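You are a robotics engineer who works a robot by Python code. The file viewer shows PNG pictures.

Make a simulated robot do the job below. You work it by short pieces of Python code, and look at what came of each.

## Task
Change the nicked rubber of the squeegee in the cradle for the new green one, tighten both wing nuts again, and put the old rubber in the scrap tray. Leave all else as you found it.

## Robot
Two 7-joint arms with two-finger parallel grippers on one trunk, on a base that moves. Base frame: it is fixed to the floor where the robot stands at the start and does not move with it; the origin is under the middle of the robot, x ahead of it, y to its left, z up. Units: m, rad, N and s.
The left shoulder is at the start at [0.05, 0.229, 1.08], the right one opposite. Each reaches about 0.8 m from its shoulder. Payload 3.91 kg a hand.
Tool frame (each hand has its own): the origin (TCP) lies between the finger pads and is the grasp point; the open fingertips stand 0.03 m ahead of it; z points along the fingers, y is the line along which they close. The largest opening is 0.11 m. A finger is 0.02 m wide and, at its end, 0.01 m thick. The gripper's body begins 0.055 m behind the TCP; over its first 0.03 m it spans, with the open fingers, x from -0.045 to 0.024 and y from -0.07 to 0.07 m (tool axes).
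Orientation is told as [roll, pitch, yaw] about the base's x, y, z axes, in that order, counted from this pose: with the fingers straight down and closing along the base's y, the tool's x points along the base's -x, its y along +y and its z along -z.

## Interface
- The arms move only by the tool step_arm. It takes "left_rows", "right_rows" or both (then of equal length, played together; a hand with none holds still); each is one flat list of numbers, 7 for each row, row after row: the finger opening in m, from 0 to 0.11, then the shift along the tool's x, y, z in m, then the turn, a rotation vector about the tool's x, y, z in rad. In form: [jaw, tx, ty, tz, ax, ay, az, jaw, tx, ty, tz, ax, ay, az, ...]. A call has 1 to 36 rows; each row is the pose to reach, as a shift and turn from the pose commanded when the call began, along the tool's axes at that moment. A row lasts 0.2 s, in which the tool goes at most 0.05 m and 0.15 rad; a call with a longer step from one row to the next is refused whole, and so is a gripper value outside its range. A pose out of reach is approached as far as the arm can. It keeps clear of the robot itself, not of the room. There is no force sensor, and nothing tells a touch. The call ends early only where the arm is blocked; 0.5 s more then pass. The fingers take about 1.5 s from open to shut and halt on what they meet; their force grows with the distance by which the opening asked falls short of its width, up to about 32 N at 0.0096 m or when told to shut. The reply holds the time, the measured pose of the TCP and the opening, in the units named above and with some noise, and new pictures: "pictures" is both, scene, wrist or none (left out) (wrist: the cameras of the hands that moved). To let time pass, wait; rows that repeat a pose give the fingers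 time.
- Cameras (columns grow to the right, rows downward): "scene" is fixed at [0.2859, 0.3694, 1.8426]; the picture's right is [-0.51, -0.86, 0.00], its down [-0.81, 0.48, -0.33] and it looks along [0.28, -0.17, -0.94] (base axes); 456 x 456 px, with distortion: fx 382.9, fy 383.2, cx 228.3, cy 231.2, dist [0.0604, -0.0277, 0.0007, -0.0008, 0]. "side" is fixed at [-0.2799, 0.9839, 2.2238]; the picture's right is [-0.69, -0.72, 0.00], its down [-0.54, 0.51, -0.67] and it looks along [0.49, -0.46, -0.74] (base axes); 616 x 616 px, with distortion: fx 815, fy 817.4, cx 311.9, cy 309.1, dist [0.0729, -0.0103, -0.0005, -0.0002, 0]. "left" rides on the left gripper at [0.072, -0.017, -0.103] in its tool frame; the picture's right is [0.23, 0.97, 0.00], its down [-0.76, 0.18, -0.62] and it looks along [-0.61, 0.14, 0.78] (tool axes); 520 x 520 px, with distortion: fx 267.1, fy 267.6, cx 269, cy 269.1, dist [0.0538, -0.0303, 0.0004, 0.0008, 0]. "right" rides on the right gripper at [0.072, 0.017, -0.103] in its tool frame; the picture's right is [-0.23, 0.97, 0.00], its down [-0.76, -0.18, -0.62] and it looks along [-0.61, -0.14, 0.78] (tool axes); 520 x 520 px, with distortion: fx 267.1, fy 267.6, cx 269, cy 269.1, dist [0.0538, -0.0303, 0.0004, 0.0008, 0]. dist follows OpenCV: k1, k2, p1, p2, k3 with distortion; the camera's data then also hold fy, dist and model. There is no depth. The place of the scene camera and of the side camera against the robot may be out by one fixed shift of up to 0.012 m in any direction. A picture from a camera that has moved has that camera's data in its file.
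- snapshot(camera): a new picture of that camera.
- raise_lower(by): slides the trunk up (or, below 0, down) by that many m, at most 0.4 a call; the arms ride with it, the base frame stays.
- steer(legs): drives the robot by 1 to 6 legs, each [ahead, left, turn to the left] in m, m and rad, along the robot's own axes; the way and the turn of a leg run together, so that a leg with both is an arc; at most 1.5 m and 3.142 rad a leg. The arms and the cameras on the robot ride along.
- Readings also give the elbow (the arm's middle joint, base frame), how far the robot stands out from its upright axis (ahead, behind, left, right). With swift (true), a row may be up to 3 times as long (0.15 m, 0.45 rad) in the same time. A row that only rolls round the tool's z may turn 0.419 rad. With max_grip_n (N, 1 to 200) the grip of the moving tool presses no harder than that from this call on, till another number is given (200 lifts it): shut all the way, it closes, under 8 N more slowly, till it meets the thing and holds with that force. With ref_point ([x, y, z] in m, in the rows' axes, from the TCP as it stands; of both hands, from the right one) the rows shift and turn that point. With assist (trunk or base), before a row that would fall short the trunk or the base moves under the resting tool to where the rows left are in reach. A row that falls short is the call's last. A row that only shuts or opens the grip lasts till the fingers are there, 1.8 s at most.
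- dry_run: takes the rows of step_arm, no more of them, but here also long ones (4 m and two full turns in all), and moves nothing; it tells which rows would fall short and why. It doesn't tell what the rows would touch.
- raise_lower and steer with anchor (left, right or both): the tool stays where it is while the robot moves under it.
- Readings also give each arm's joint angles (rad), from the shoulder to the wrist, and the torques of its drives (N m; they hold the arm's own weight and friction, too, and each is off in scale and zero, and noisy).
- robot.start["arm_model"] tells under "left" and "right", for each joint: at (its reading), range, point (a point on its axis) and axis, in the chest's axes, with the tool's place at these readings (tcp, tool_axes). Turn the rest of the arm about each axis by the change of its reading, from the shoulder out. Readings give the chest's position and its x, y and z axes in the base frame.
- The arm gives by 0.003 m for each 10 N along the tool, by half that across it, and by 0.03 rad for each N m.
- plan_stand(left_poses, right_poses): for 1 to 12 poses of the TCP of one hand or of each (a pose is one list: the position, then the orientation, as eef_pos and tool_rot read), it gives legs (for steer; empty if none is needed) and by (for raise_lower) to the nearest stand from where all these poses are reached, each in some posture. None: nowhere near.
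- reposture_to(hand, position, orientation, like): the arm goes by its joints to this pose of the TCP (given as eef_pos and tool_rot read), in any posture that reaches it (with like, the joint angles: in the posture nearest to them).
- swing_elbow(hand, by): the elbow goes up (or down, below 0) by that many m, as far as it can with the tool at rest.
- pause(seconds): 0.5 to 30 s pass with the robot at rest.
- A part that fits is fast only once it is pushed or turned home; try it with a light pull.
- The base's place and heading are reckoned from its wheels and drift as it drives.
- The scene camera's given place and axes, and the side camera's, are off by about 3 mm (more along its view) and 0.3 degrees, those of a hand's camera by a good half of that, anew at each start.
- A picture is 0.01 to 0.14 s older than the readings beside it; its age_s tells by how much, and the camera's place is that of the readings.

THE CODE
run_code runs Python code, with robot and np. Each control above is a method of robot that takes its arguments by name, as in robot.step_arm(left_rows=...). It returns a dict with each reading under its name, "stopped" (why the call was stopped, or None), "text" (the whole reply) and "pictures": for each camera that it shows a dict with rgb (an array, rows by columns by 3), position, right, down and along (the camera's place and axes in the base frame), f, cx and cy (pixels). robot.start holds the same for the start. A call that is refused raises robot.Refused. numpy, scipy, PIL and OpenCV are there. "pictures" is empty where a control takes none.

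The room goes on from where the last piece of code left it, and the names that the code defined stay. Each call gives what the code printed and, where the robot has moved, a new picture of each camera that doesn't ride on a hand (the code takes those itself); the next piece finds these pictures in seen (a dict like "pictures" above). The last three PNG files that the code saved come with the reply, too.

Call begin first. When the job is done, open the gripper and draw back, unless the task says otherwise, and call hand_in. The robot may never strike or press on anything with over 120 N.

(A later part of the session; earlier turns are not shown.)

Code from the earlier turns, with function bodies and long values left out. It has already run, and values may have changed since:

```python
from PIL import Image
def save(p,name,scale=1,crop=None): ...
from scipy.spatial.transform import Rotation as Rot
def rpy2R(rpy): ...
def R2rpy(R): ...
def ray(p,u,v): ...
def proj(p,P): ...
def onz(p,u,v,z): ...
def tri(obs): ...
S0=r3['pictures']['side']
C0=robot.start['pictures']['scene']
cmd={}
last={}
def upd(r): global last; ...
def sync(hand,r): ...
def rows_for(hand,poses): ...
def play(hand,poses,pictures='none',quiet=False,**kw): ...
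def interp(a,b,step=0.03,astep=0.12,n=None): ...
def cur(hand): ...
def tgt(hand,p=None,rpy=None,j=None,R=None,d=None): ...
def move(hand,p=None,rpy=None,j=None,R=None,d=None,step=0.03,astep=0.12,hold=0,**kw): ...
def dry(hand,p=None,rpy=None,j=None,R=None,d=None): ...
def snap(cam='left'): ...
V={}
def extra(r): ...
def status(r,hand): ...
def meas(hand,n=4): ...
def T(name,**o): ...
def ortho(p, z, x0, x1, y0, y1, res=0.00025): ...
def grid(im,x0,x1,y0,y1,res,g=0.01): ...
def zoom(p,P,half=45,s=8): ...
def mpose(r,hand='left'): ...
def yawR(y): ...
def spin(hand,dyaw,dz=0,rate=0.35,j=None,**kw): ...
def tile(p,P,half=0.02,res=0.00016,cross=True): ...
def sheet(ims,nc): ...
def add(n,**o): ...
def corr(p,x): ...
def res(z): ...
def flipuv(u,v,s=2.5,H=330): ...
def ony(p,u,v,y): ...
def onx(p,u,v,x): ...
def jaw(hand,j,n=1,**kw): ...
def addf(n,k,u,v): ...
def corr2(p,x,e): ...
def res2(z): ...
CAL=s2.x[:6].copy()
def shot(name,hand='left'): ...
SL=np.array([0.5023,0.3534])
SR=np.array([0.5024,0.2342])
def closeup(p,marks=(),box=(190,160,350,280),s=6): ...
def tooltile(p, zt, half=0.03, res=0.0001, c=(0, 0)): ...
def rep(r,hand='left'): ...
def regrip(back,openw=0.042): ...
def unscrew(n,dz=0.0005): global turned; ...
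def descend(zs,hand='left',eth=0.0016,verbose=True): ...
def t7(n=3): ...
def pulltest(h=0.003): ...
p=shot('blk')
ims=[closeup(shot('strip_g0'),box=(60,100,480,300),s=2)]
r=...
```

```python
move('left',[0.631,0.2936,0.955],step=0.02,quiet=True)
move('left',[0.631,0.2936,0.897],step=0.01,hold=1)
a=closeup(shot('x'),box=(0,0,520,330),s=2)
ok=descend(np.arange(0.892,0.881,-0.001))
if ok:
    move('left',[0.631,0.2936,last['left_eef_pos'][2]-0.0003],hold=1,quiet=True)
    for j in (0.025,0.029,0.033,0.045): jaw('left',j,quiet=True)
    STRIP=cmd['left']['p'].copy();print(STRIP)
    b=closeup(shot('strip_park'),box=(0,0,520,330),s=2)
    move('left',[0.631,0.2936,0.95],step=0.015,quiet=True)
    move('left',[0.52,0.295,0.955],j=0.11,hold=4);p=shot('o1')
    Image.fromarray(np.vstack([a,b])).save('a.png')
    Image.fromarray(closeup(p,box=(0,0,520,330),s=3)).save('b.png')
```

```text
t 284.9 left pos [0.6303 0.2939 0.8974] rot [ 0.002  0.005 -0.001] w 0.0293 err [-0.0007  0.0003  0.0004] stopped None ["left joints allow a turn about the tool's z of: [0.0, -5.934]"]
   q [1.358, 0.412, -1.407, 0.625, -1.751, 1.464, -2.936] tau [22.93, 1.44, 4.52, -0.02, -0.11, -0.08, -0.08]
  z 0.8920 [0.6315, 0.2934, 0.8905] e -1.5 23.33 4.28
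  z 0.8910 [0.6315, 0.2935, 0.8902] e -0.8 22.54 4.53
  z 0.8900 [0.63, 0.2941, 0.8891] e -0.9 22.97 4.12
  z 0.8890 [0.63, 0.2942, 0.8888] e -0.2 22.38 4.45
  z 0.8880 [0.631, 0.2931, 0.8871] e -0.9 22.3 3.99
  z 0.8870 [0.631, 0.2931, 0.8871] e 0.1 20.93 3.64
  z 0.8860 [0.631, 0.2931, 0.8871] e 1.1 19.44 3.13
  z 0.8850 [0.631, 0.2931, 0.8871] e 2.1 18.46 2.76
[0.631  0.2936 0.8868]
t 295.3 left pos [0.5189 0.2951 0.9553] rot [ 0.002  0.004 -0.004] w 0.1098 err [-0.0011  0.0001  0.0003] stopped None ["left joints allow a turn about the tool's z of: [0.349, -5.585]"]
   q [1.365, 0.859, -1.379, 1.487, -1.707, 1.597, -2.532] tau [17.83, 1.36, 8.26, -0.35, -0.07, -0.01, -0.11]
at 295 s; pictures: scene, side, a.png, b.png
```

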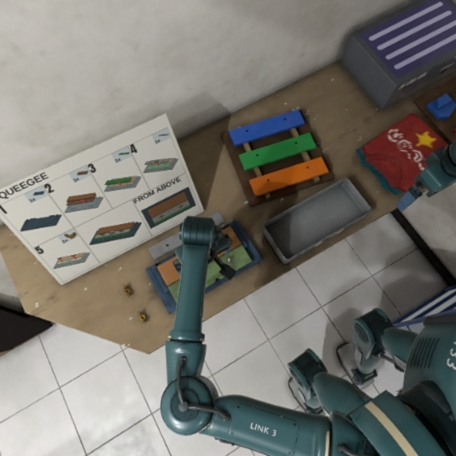

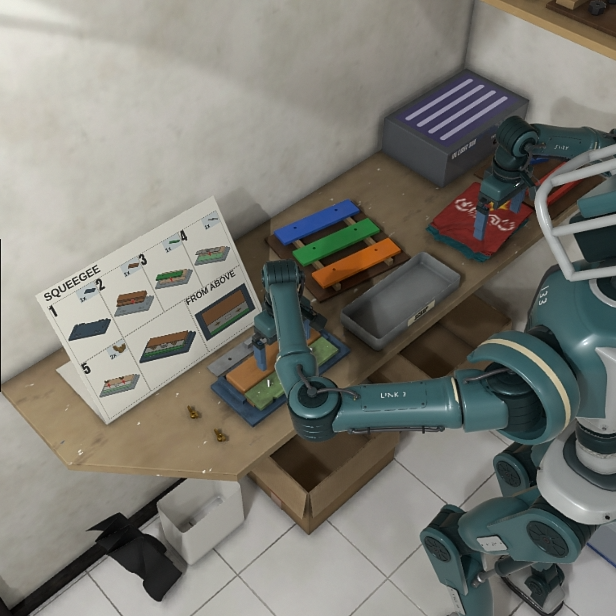

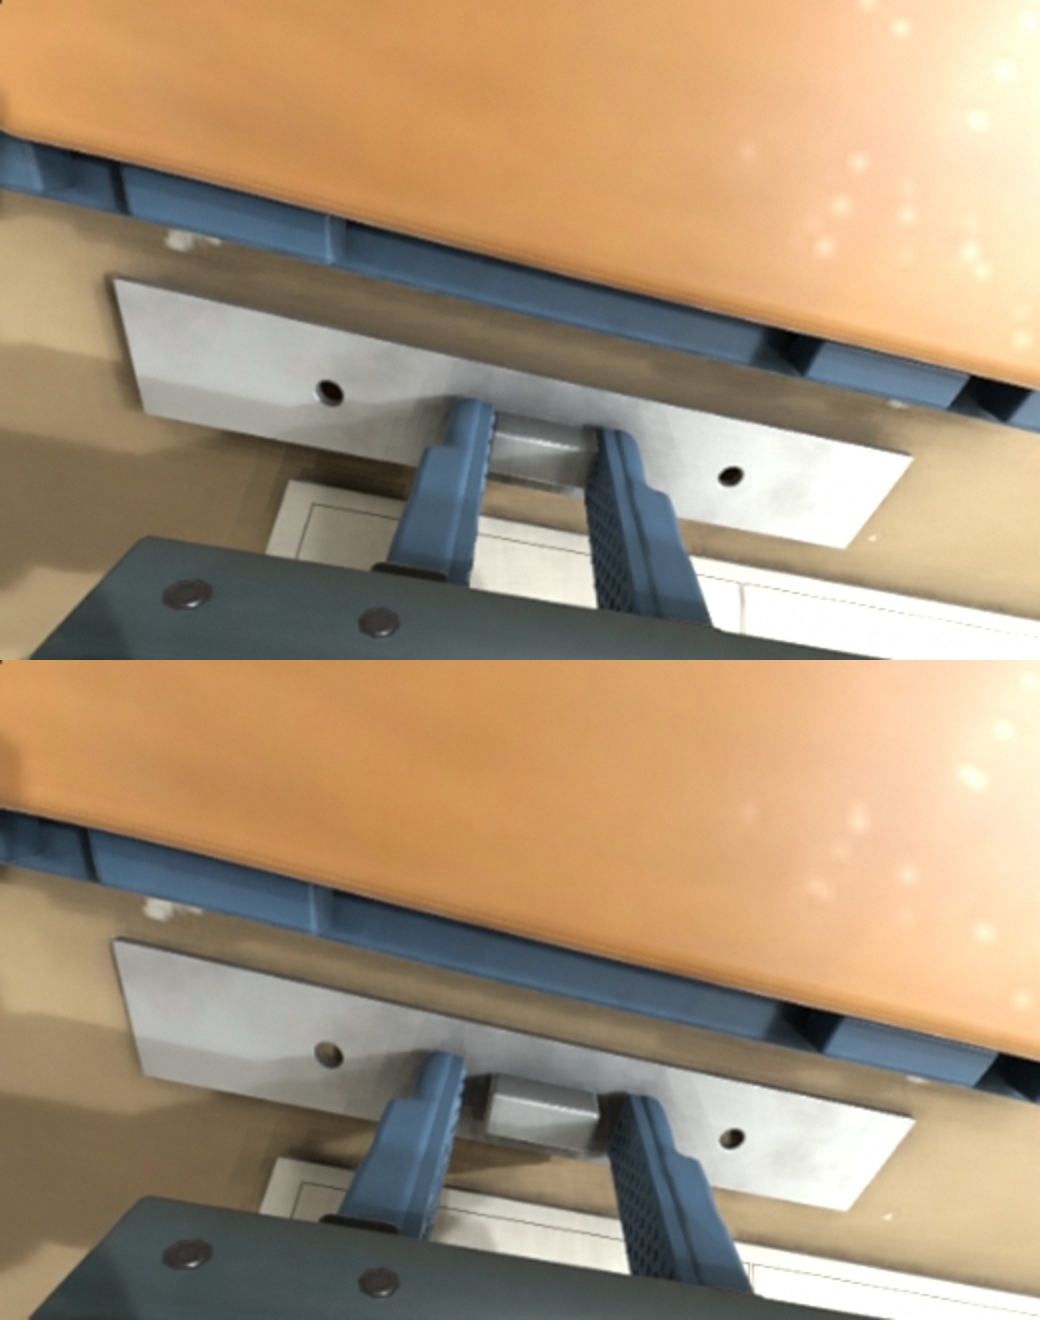

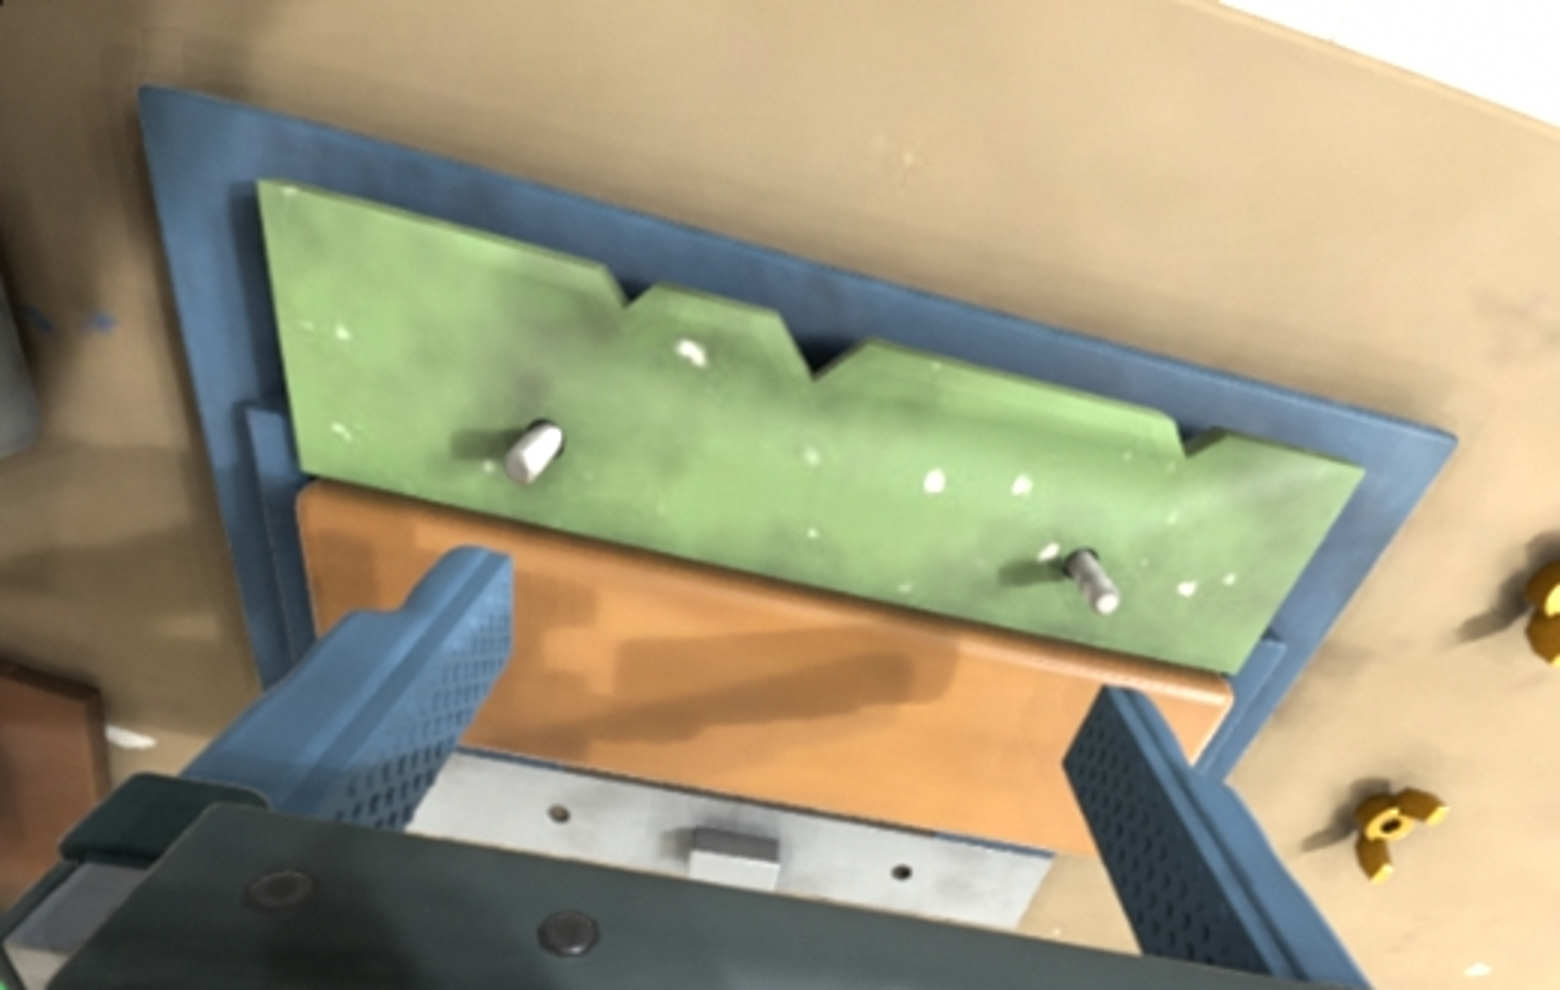

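```python
Image.fromarray(grid(ortho(V['o1'],0.8855,0.45,0.56,0.14,0.45,0.0002),0.45,0.56,0.14,0.45,0.0002,0.01)).save('a.png')
for n,uv in dict(nR=(258,180),nL=(1366,470),fR=(301,470),fL=(1240,673),hR=(543,440),hL=(1081,565)).items(): print(n,onz(V['o1'],(uv[0]+.5)/3-.5,(uv[1]+.5)/3-.5,0.8855))
for n,uv in dict(stopR=(246,404),stopL=(1286,644)).items(): print(n,onz(V['o1'],(uv[0]+.5)/3-.5,(uv[1]+.5)/3-.5,0.877))
r=robot.pause(seconds=0.5);print(r['right_eef_pos'],r['right_tool_rot'],cmd['right']['p'],r['chest position'])
dry('right',[0.49,0.172,0.96],[0,0,-np.pi/2]);dry('right',[0.49,0.172,0.907],[0,0,-np.pi/2]);dry('right',[0.545,0.172,0.93],[0,0,-np.pi/2])
print(robot.plan_stand(left_poses=[[0.49,0.415,0.907,0,0,-1.57],[0.55,0.415,0.95,0,0,-1.57]],right_poses=[[0.49,0.172,0.907,0,0,-1.57],[0.55,0.172,0.95,0,0,-1.57]])['text'])
```

```text
nR [0.4704 0.1845 0.8855]
nL [0.4703 0.4023 0.8855]
fR [0.5197 0.1843 0.8855]
fL [0.5191 0.4032 0.8855]
hR [0.5021 0.2333 0.8855]
hL [0.5019 0.3531 0.8855]
stopR [0.5118 0.1709 0.877 ]
stopL [0.5126 0.4159 0.877 ]
[0.3757, -0.1816, 1.104] [0.001, 0.002, 0.001] [ 0.3749 -0.1813  1.1036] [0.0008, -0.0002, 1.1825]
right hand would fall short: row 11 (row 11: joint 2 at its end (1 is at the shoulder); short by 0.006 m and 0.017 rad; no clear posture reaches the last pose from here; it does with the base 0.1 m ahead and 0.0 to the left; it does with the tool turned by [0.262, 0.0, 0.0] rad about the base axes; with assist the robot looks for a place from which the rows are in reach)
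right hand would fall short: row 11 (row 11: joint 2 at its end (1 is at the shoulder); short by 0.011 m and 0.035 rad; no clear posture reaches the last pose from here; it does with the base 0.1 m ahead and 0.0 to the left; it does with the tool turned by [0.192, -0.192, 0.0] rad about the base axes; with assist the robot looks for a place from which the rows are in reach)
right hand would fall short: row 10, 11 (row 10: joint 2 at its end (1 is at the shoulder); short by 0.006 m and 0.017 rad; no clear posture reaches the last pose from here; it does with the base 0.1 m ahead and 0.0 to the left; it does with the tool turned by [0.367, -0.367, 0.0] rad about the base axes; with assist the robot looks for a place from which the rows are in reach)
legs: [[0.15, 0.075, 0.0]]
by: 0.0
at 296 s; pictures: scene, side, a.png
```

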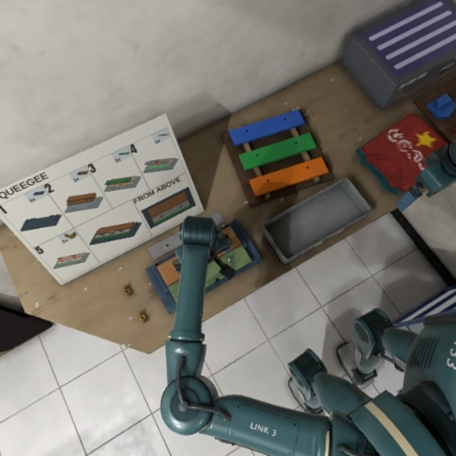

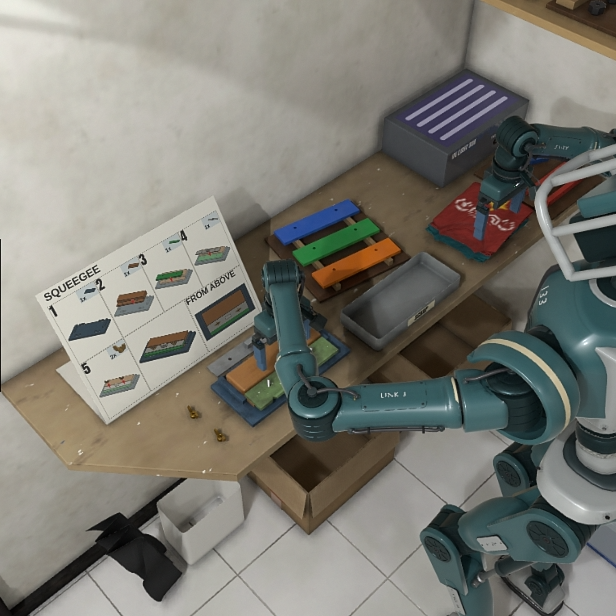

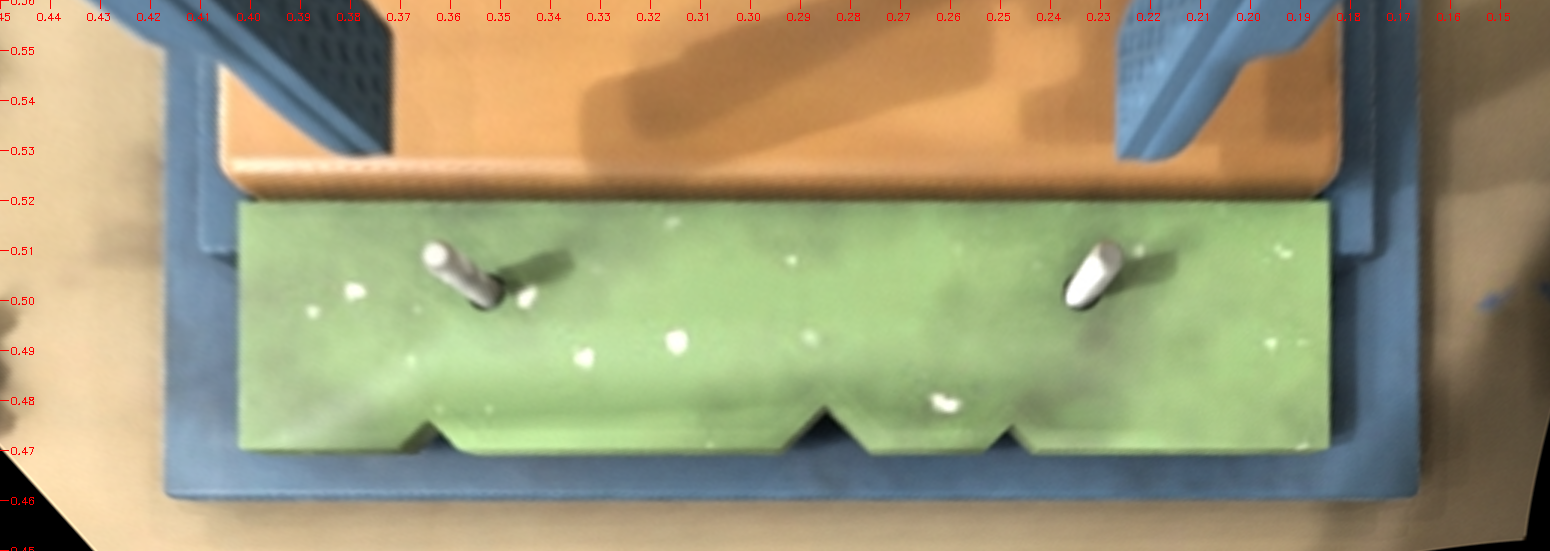

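```python
S=seen['side'];C=seen['scene']
Image.fromarray(grid(ortho(S,0.0,-0.3,1.0,-0.6,1.0,0.0015),-0.3,1.0,-0.6,1.0,0.0015,0.1)).save('a.png')
Image.fromarray(grid(ortho(C,0.0,-0.6,1.0,-0.6,1.2,0.0017),-0.6,1.0,-0.6,1.2,0.0017,0.1)).save('b.png')
print('box bottom corner',onz(S,308,532,0),onz(S,395,458,0))
print('wheel top',tri([(C,297,357),(S,425,520)]))
```

```text
box bottom corner [0.5455 0.2118 0.    ] [ 0.5378 -0.1585  0.    ]
wheel top (array([0.1959, 0.1616, 0.4901]), [0.0045, 0.0045])
at 296 s; pictures: a.png, b.png
```

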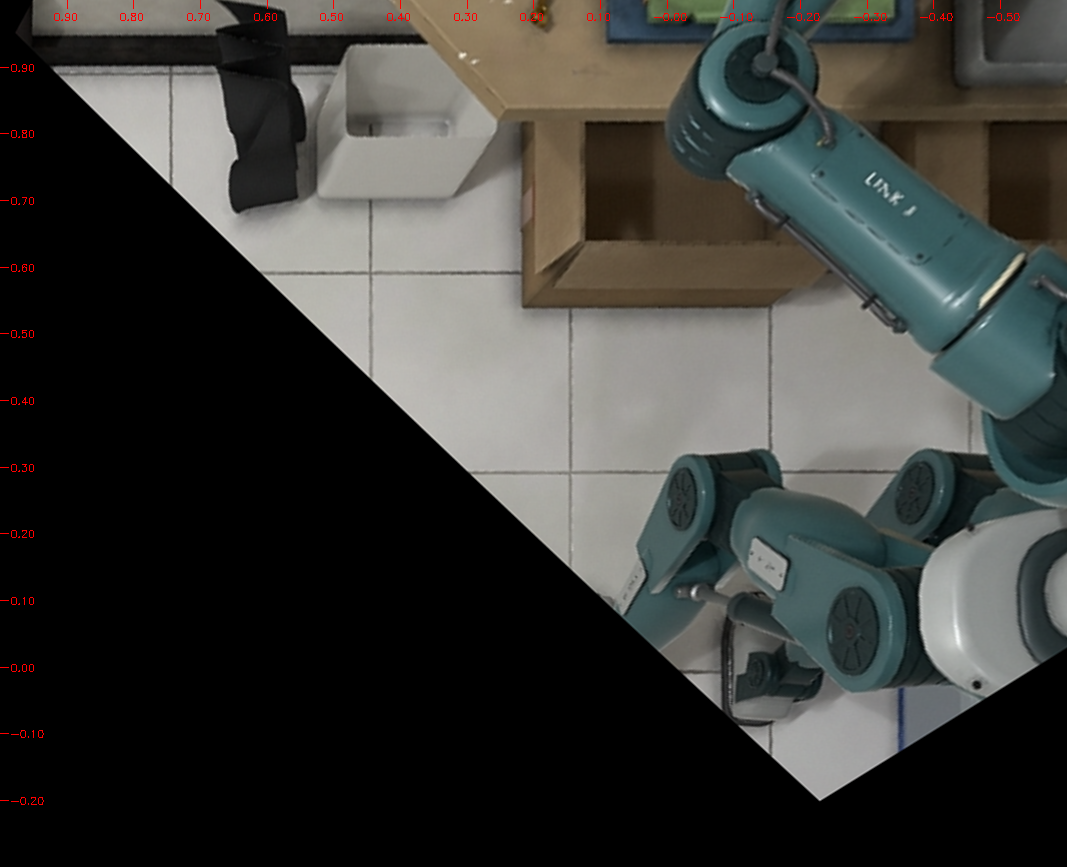

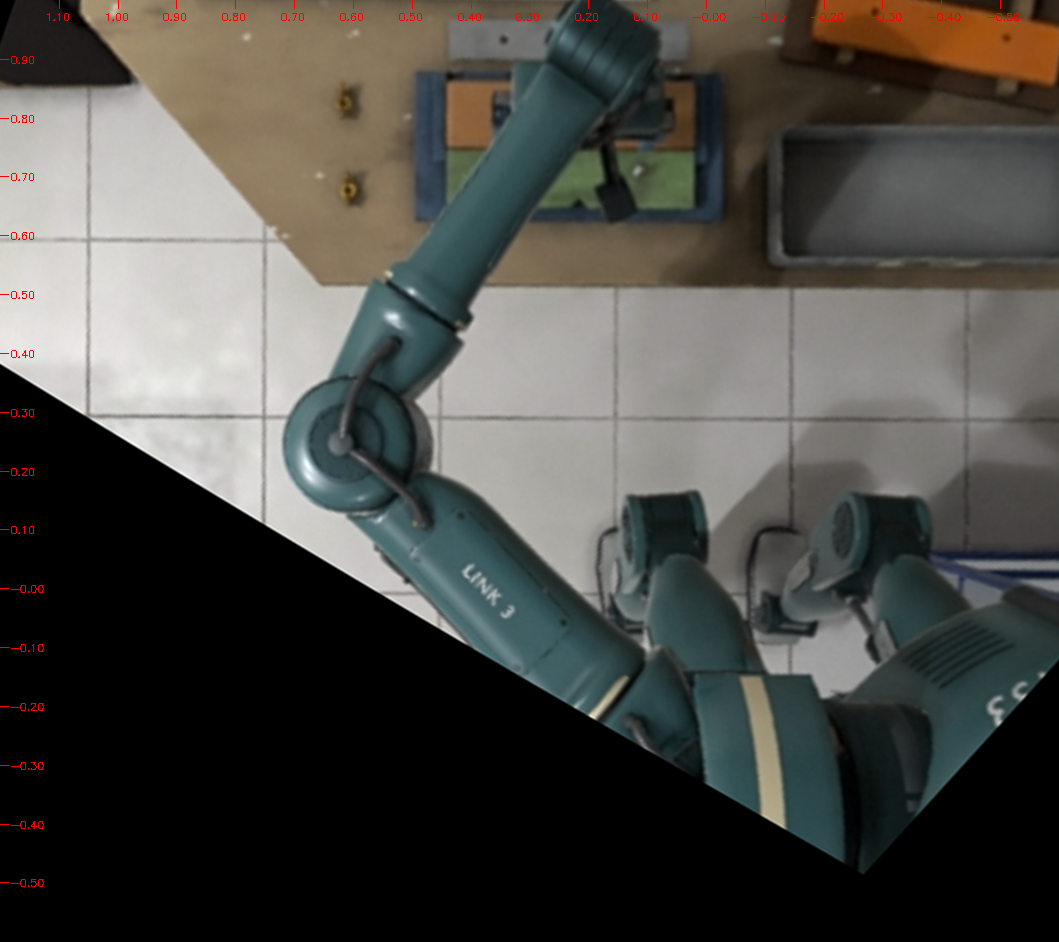

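```python
move('left',[0.48,0.25,1.03],quiet=True)
r0=robot.pause(seconds=0.5)
off={h:(cmd[h]['p']-np.array(r0[h+'_eef_pos'])) for h in cmd}
offR={h:(rpy2R(r0[h+'_tool_rot']).T@cmd[h]['R']) for h in cmd}
print(off)
r=robot.steer(legs=[[0.03,0.2,0]]);print(r['text'])
def resync():
    r=robot.pause(seconds=0.5);upd(r)
    for h in cmd:
        cmd[h]['p']=np.array(r[h+'_eef_pos'])+off[h];cmd[h]['R']=rpy2R(r[h+'_tool_rot'])@offR[h]
resync()
dry('right',[0.49,0.172,0.907],[0,0,-np.pi/2]);dry('right',[0.545,0.172,0.94],[0,0,-np.pi/2])
```

```text
{'left': array([-0.0003, -0.0005,  0.0001]), 'right': array([-0.0009,  0.0003, -0.0004])}
clock: 300.0
left_eef_pos: [0.5102, 0.4538, 1.0312]
left_tool_rot: [0.001, 0.003, 0.001]
left_gripper_width: 0.1098
left_joint angles: [1.471, 0.866, -1.316, 1.696, -1.611, 1.759, -2.327]
left_joint torques: [17.2, 0.89, 8.18, -0.41, -0.06, 0.01, -0.07]
left_elbow: [0.2941, 0.6549, 1.1643]
right_eef_pos: [0.4053, 0.0199, 1.1028]
right_tool_rot: [0.001, -0.002, 0.004]
right_gripper_width: 0.1103
right_joint angles: [1.47, 0.794, -1.059, 2.066, -1.417, 1.99, -1.854]
right_joint torques: [16.6, 1.12, 4.66, -0.01, -0.09, 0.03, -0.07]
right_elbow: [0.3095, -0.2356, 1.1673]
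trunk travel left (down, up): [-0.402, 0.101]
robot x, y, heading: [0.0315, 0.2009, -0.001]
stands out: [0.529, 0.295, 0.521, 0.507]
chest position: [0.0314, 0.2002, 1.1831]
chest axes: [[1.0, 0.0034, 0.0001], [-0.0034, 1.0, 0.0002], [-0.0001, -0.0002, 1.0]]
every row is in reach
every row is in reach
at 301 s; pictures: scene, side
```

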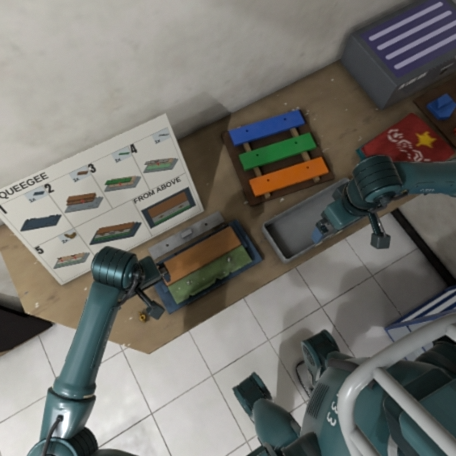

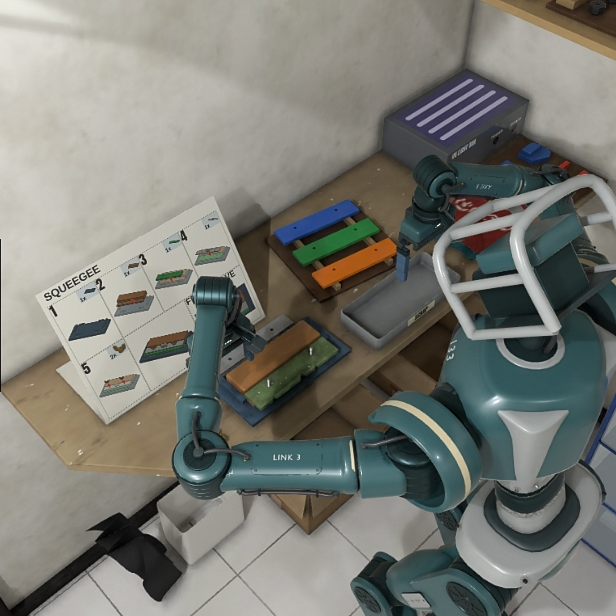

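```python
move('left',[0.50,0.42,1.0],[0,0,0],quiet=True)
spin('left',1.5*np.pi,quiet=True)
move('left',[0.492,0.42,0.945],[0,0,-np.pi/2],j=0.012,step=0.015,hold=6)
move('right',[0.492,0.12,1.0],[0,0,-np.pi/2],quiet=True)
move('right',[0.492,0.165,0.945],[0,0,-np.pi/2],j=0.012,step=0.015,hold=6)
r=robot.pause(seconds=0.5);upd(r)
pl=shot('L1');pr=shot('R1','right')
Image.fromarray(np.vstack([closeup(pl,box=(0,0,520,330),s=2),closeup(pr,box=(0,0,520,330),s=2)])).save('a.png')
Image.fromarray(np.vstack([grid(ortho(p,0.8855,0.45,0.56,0.14,0.45,0.0002),0.45,0.56,0.14,0.45,0.0002,0.01) for p in (pl,pr)])).save('b.png')
```

```text
t 307.1 left pos [0.4917 0.4201 0.9446] rot [ 0.     0.001 -1.575] w 0.0121 err [-0.0003  0.0001 -0.0004] stopped None ["left joints allow a turn about the tool's z of: [5.411, -0.524]"]
   q [1.19, 0.813, -1.234, 1.778, -1.813, 1.679, 2.471] tau [16.52, 2.26, 7.97, 0.26, -0.07, 0.01, -0.08]
t 312.6 right pos [0.4929 0.1651 0.9468] rot [-0.007 -0.002 -1.567] w 0.0118 err [0.0009 0.0001 0.0018] stopped None ["right joints allow a turn about the tool's z of: [3.491, -2.618]"]
   q [1.314, 0.328, -1.386, 1.578, -1.808, 1.672, -0.356] tau [20.95, 0.23, 4.98, 2.72, -0.13, 0.0, -0.1]
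at 313 s; pictures: scene, side, a.png, b.png
```

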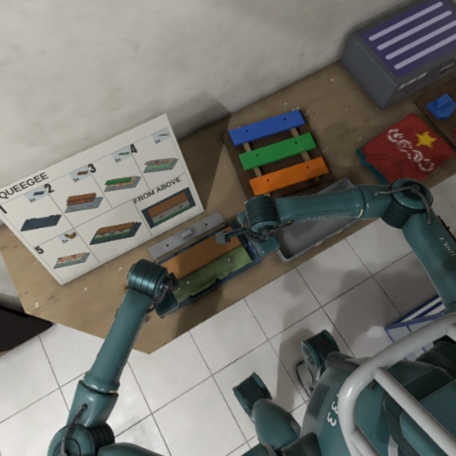

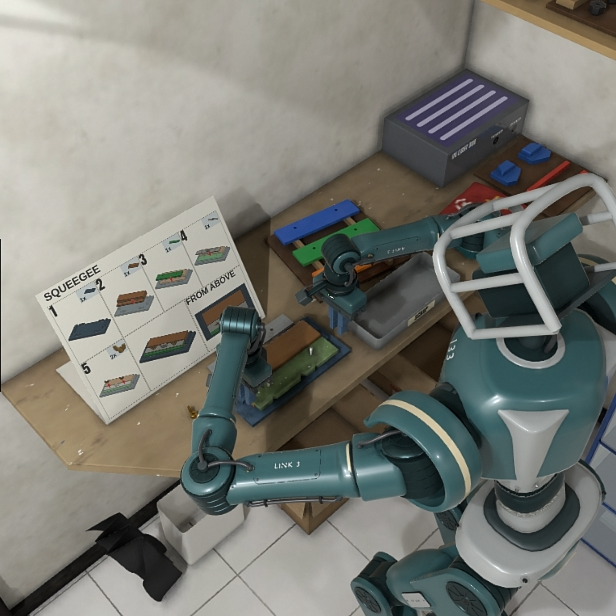

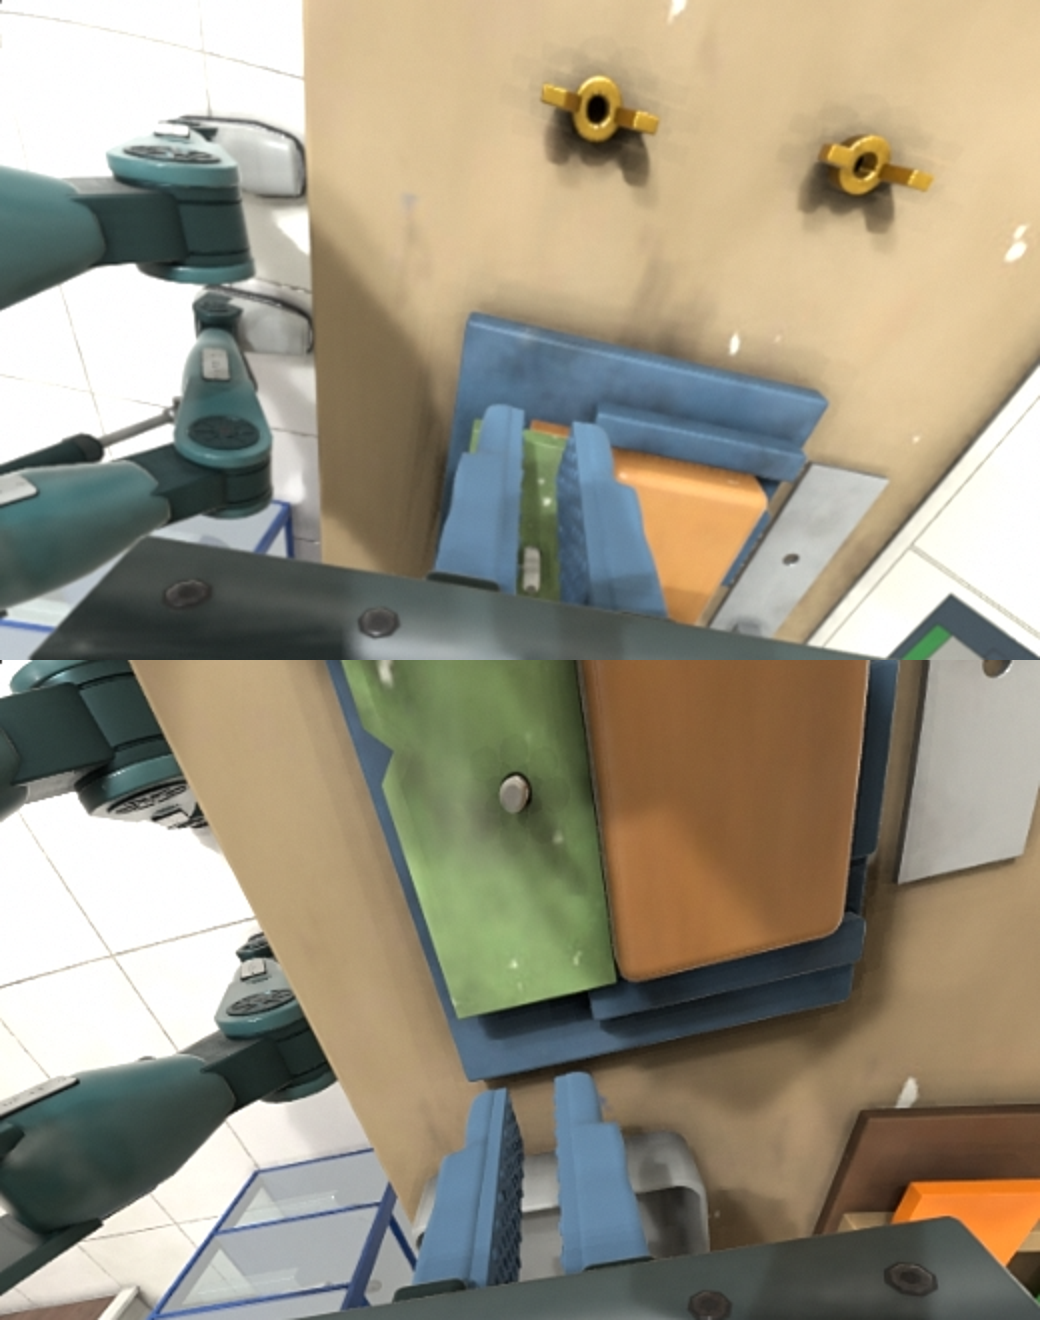

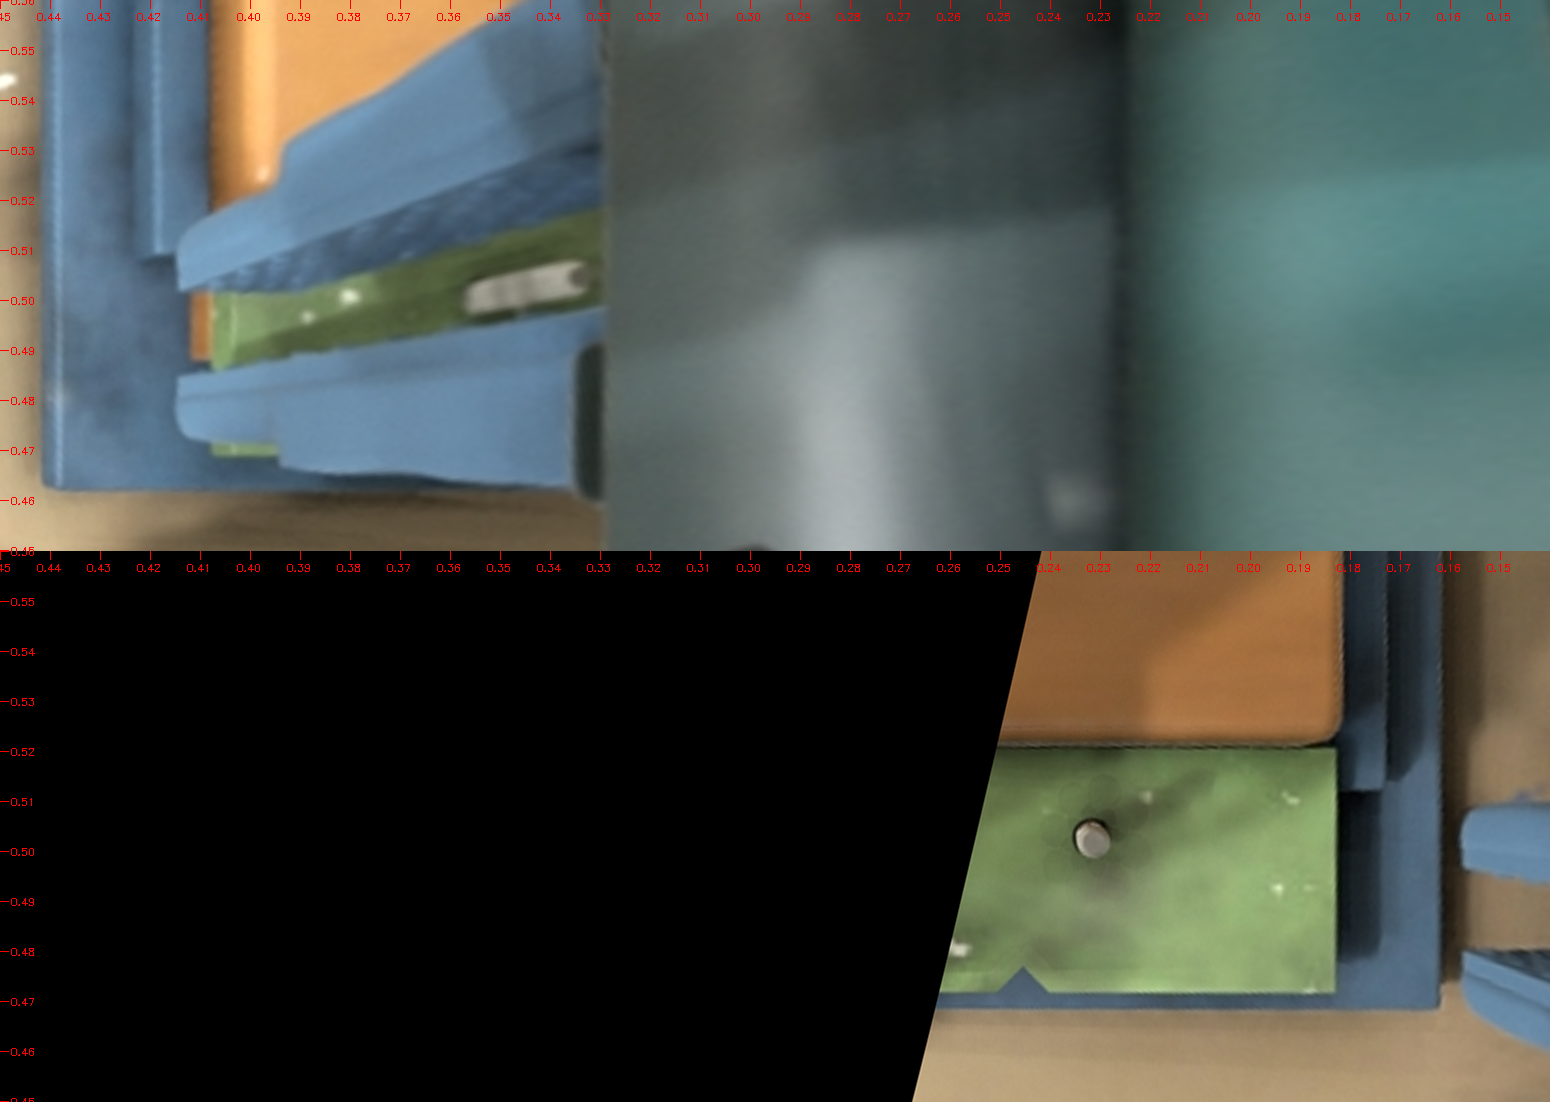

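```python
cmd['right']['p']=cmd['right']['p']+np.array([0.0005,0,0.001])
move('left',[0.492,0.39,0.922],step=0.01,hold=1,quiet=True)
print('L rubber');descend(np.arange(0.919,0.910,-0.001));zLr=last['left_eef_pos'][2]
move('left',[0.492,0.39,0.925],quiet=True);move('left',[0.492,0.42,0.925],step=0.015,quiet=True)
move('left',[0.492,0.42,0.903],step=0.006,hold=1,quiet=True)
print('L cradle');descend(np.arange(0.900,0.892,-0.001));zLc=last['left_eef_pos'][2]
move('left',[0.492,0.42,0.908],step=0.006,quiet=True)
move('right',[0.492,0.198,0.924],step=0.01,hold=1,quiet=True)
print('R rubber');descend(np.arange(0.921,0.908,-0.001),'right',0.0022);zRr=last['right_eef_pos'][2]
move('right',[0.492,0.198,0.927],quiet=True);move('right',[0.492,0.166,0.927],step=0.015,quiet=True)
move('right',[0.492,0.166,zRr-0.0075],step=0.006,hold=1)
print(zLr,zLc,zRr)
r=robot.pause(seconds=0.5);upd(r)
pl=shot('L2');pr=shot('R2','right')
Image.fromarray(np.hstack([closeup(pl,box=(170,130,370,300),s=4),closeup(pr,box=(170,130,370,300),s=4)])).save('a.png')
```

```text
L rubber
  z 0.9190 [0.4907, 0.3897, 0.9186] e -0.4 16.01 7.45
  z 0.9180 [0.491, 0.3907, 0.9176] e -0.4 16.29 7.62
  z 0.9170 [0.4906, 0.3904, 0.9163] e -0.7 16.52 7.74
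  z 0.9160 [0.4894, 0.3893, 0.9154] e -0.6 16.68 7.78
  z 0.9150 [0.4908, 0.3914, 0.9141] e -0.9 16.62 7.97
  z 0.9140 [0.4913, 0.3912, 0.9137] e -0.3 15.15 7.26
  z 0.9130 [0.4912, 0.3912, 0.9137] e 0.7 14.23 5.99
  z 0.9120 [0.4912, 0.3912, 0.9137] e 1.7 12.77 5.59
L cradle
  z 0.9000 [0.4907, 0.4206, 0.899] e -1.0 15.77 7.45
  z 0.8990 [0.4914, 0.4201, 0.8985] e -0.5 15.89 7.69
  z 0.8980 [0.4922, 0.4207, 0.8984] e 0.4 15.72 7.79
  z 0.8970 [0.4918, 0.4206, 0.8966] e -0.4 16.2 7.63
  z 0.8960 [0.4913, 0.4207, 0.8964] e 0.4 14.73 6.77
  z 0.8950 [0.4903, 0.4202, 0.8956] e 0.6 15.28 6.52
  z 0.8940 [0.4904, 0.4203, 0.8956] e 1.6 14.07 5.8
  z 0.8930 [0.4904, 0.4203, 0.8956] e 2.6 13.24 5.42
R rubber
  z 0.9210 [0.4931, 0.1986, 0.9219] e 0.9 20.84 4.83
  z 0.9200 [0.4916, 0.1979, 0.9203] e 0.3 20.71 4.42
  z 0.9190 [0.4918, 0.1994, 0.9189] e -0.1 20.22 4.58
  z 0.9180 [0.4926, 0.1989, 0.9168] e -1.2 20.68 4.55
  z 0.9170 [0.4917, 0.1984, 0.9171] e 0.1 20.35 5.07
  z 0.9160 [0.492, 0.198, 0.9146] e -1.4 20.45 4.53
  z 0.9150 [0.4914, 0.1992, 0.914] e -1.0 20.52 4.87
  z 0.9140 [0.4918, 0.1991, 0.9149] e 0.9 19.95 4.56
  z 0.9130 [0.4917, 0.1991, 0.9149] e 1.9 19.15 3.87
  z 0.9120 [0.4917, 0.1991, 0.9148] e 2.8 18.43 3.88
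t 335.1 right pos [0.4906 0.1664 0.9068] rot [-0.006 -0.002 -1.57 ] w 0.0118 err [-0.0014  0.0004 -0.0005] stopped None ["right joints allow a turn about the tool's z of: [3.491, -2.618]"]
   q [1.26, 0.325, -1.433, 1.55, -1.861, 1.602, -0.368] tau [19.94, -0.52, 4.82, 2.29, -0.17, -0.01, -0.08]
0.9137 0.8956 0.9148
at 336 s; pictures: scene, side, a.png
```

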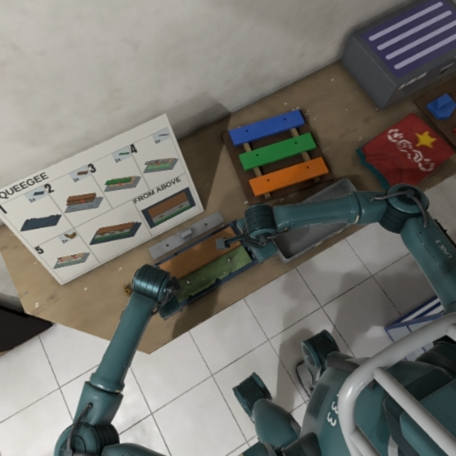

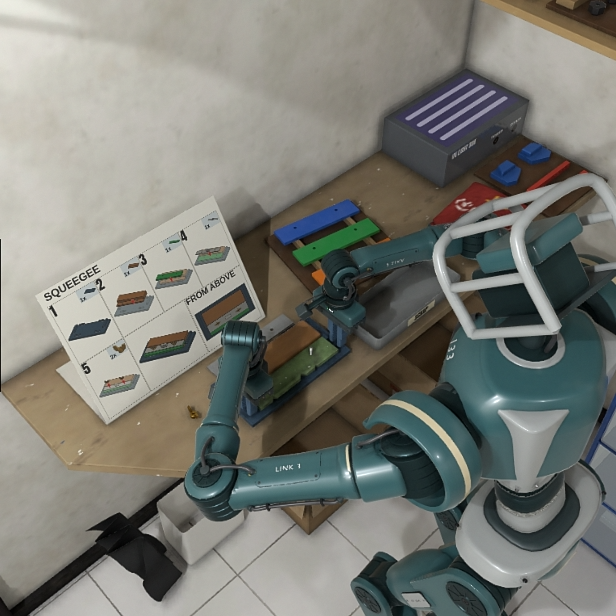

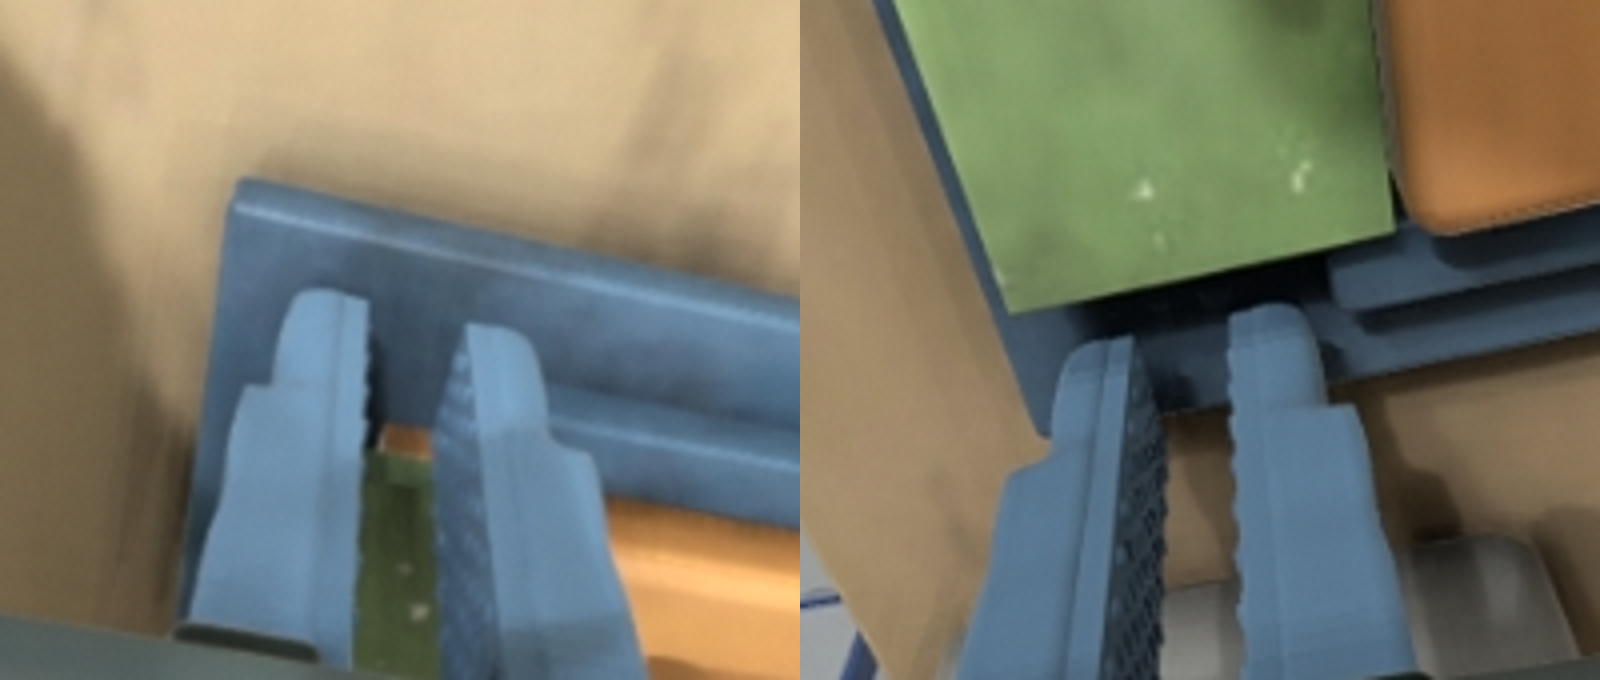

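```python
def both(dl,dr,n=1,hold=1):
    pl=interp(cur('left'),tgt('left',d=dl),n=n);pr=interp(cur('right'),tgt('right',d=dr),n=n)
    pl+= [pl[-1]]*hold;pr+=[pr[-1]]*hold
    r=robot.step_arm(left_rows=rows_for('left',pl),right_rows=rows_for('right',pr),pictures='none');upd(r)
    for h,ps in (('left',pl),('right',pr)): cmd[h]=dict(p=ps[-1][0],R=ps[-1][1],j=ps[-1][2])
    for h in ('left','right'):
        p,R=mpose(r,h);print(h[0],p,'e',((p-cmd[h]['p'])*1000).round(1),'er',Rot.from_matrix(R@cmd[h]['R'].T).as_rotvec().round(3),r[h+'_joint torques'][:6],end=' | ')
    print(r['stopped'] or '')
    assert not r['stopped']
    return r
both(np.array([0.493,0.4165,0.9067])-cmd['left']['p'],np.array([0.4925,0.171,0.9078])-cmd['right']['p'],2)
for i in range(4): both([0,-0.001,0],[0,0.001,0])
def twoviews(name='a.png'):
    pl=shot('L2');pr=shot('R2','right')
    im=np.hstack([closeup(pl,box=(170,100,370,300),s=4),closeup(pr,box=(170,100,370,300),s=4)])
    Image.fromarray(im).save(name)
twoviews()
```

```text
l [0.4935 0.418  0.9059] e [ 0.5  1.5 -0.8] er [ 0.001 -0.    -0.002] [15.94, 1.93, 7.52, 0.72, -0.11, -0.07] | r [0.4932 0.1701 0.9081] e [ 0.7 -0.9  0.3] er [-0.002  0.007  0.002] [21.52, -0.3, 4.77, 2.98, -0.11, -0.02] | 
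l [0.4917 0.4158 0.9063] e [-1.3  0.3 -0.4] er [ 0.001 -0.    -0.004] [15.93, 2.27, 7.57, 0.62, -0.09, 0.04] | r [0.4925 0.173  0.9067] e [ 0.   1.  -1.1] er [-0.001  0.007  0.003] [21.14, -0.15, 4.57, 2.46, -0.1, 0.07] | 
l [0.4927 0.4141 0.9065] e [-0.3 -0.4 -0.2] er [ 0.003 -0.    -0.004] [16.19, 2.24, 7.84, 0.53, 0.08, -0.07] | r [0.4934 0.1734 0.9067] e [ 0.9  0.4 -1.1] er [-0.001  0.007  0.003] [21.02, 0.57, 4.66, 2.99, -0.1, 0.03] | 
l [0.4923 0.4137 0.9067] e [-0.7  0.2  0. ] er [ 0.003 -0.    -0.004] [15.85, 1.88, 7.89, 0.68, 0.02, -0.11] | r [0.4922 0.1742 0.9078] e [-0.3  0.2  0. ] er [-0.001  0.005  0.002] [20.38, -0.82, 4.79, 2.75, -0.09, 0.04] | 
l [0.4923 0.4145 0.9053] e [-0.7  2.  -1.4] er [ 0.005  0.004 -0.003] [16.8, 0.8, 7.92, 0.94, 0.16, -0.6] | r [0.4922 0.1746 0.9078] e [-0.3 -0.4  0. ] er [-0.003  0.007  0.003] [21.16, -1.57, 5.19, 3.73, 0.17, -0.35] |
at 339 s; pictures: scene, side, a.png
```

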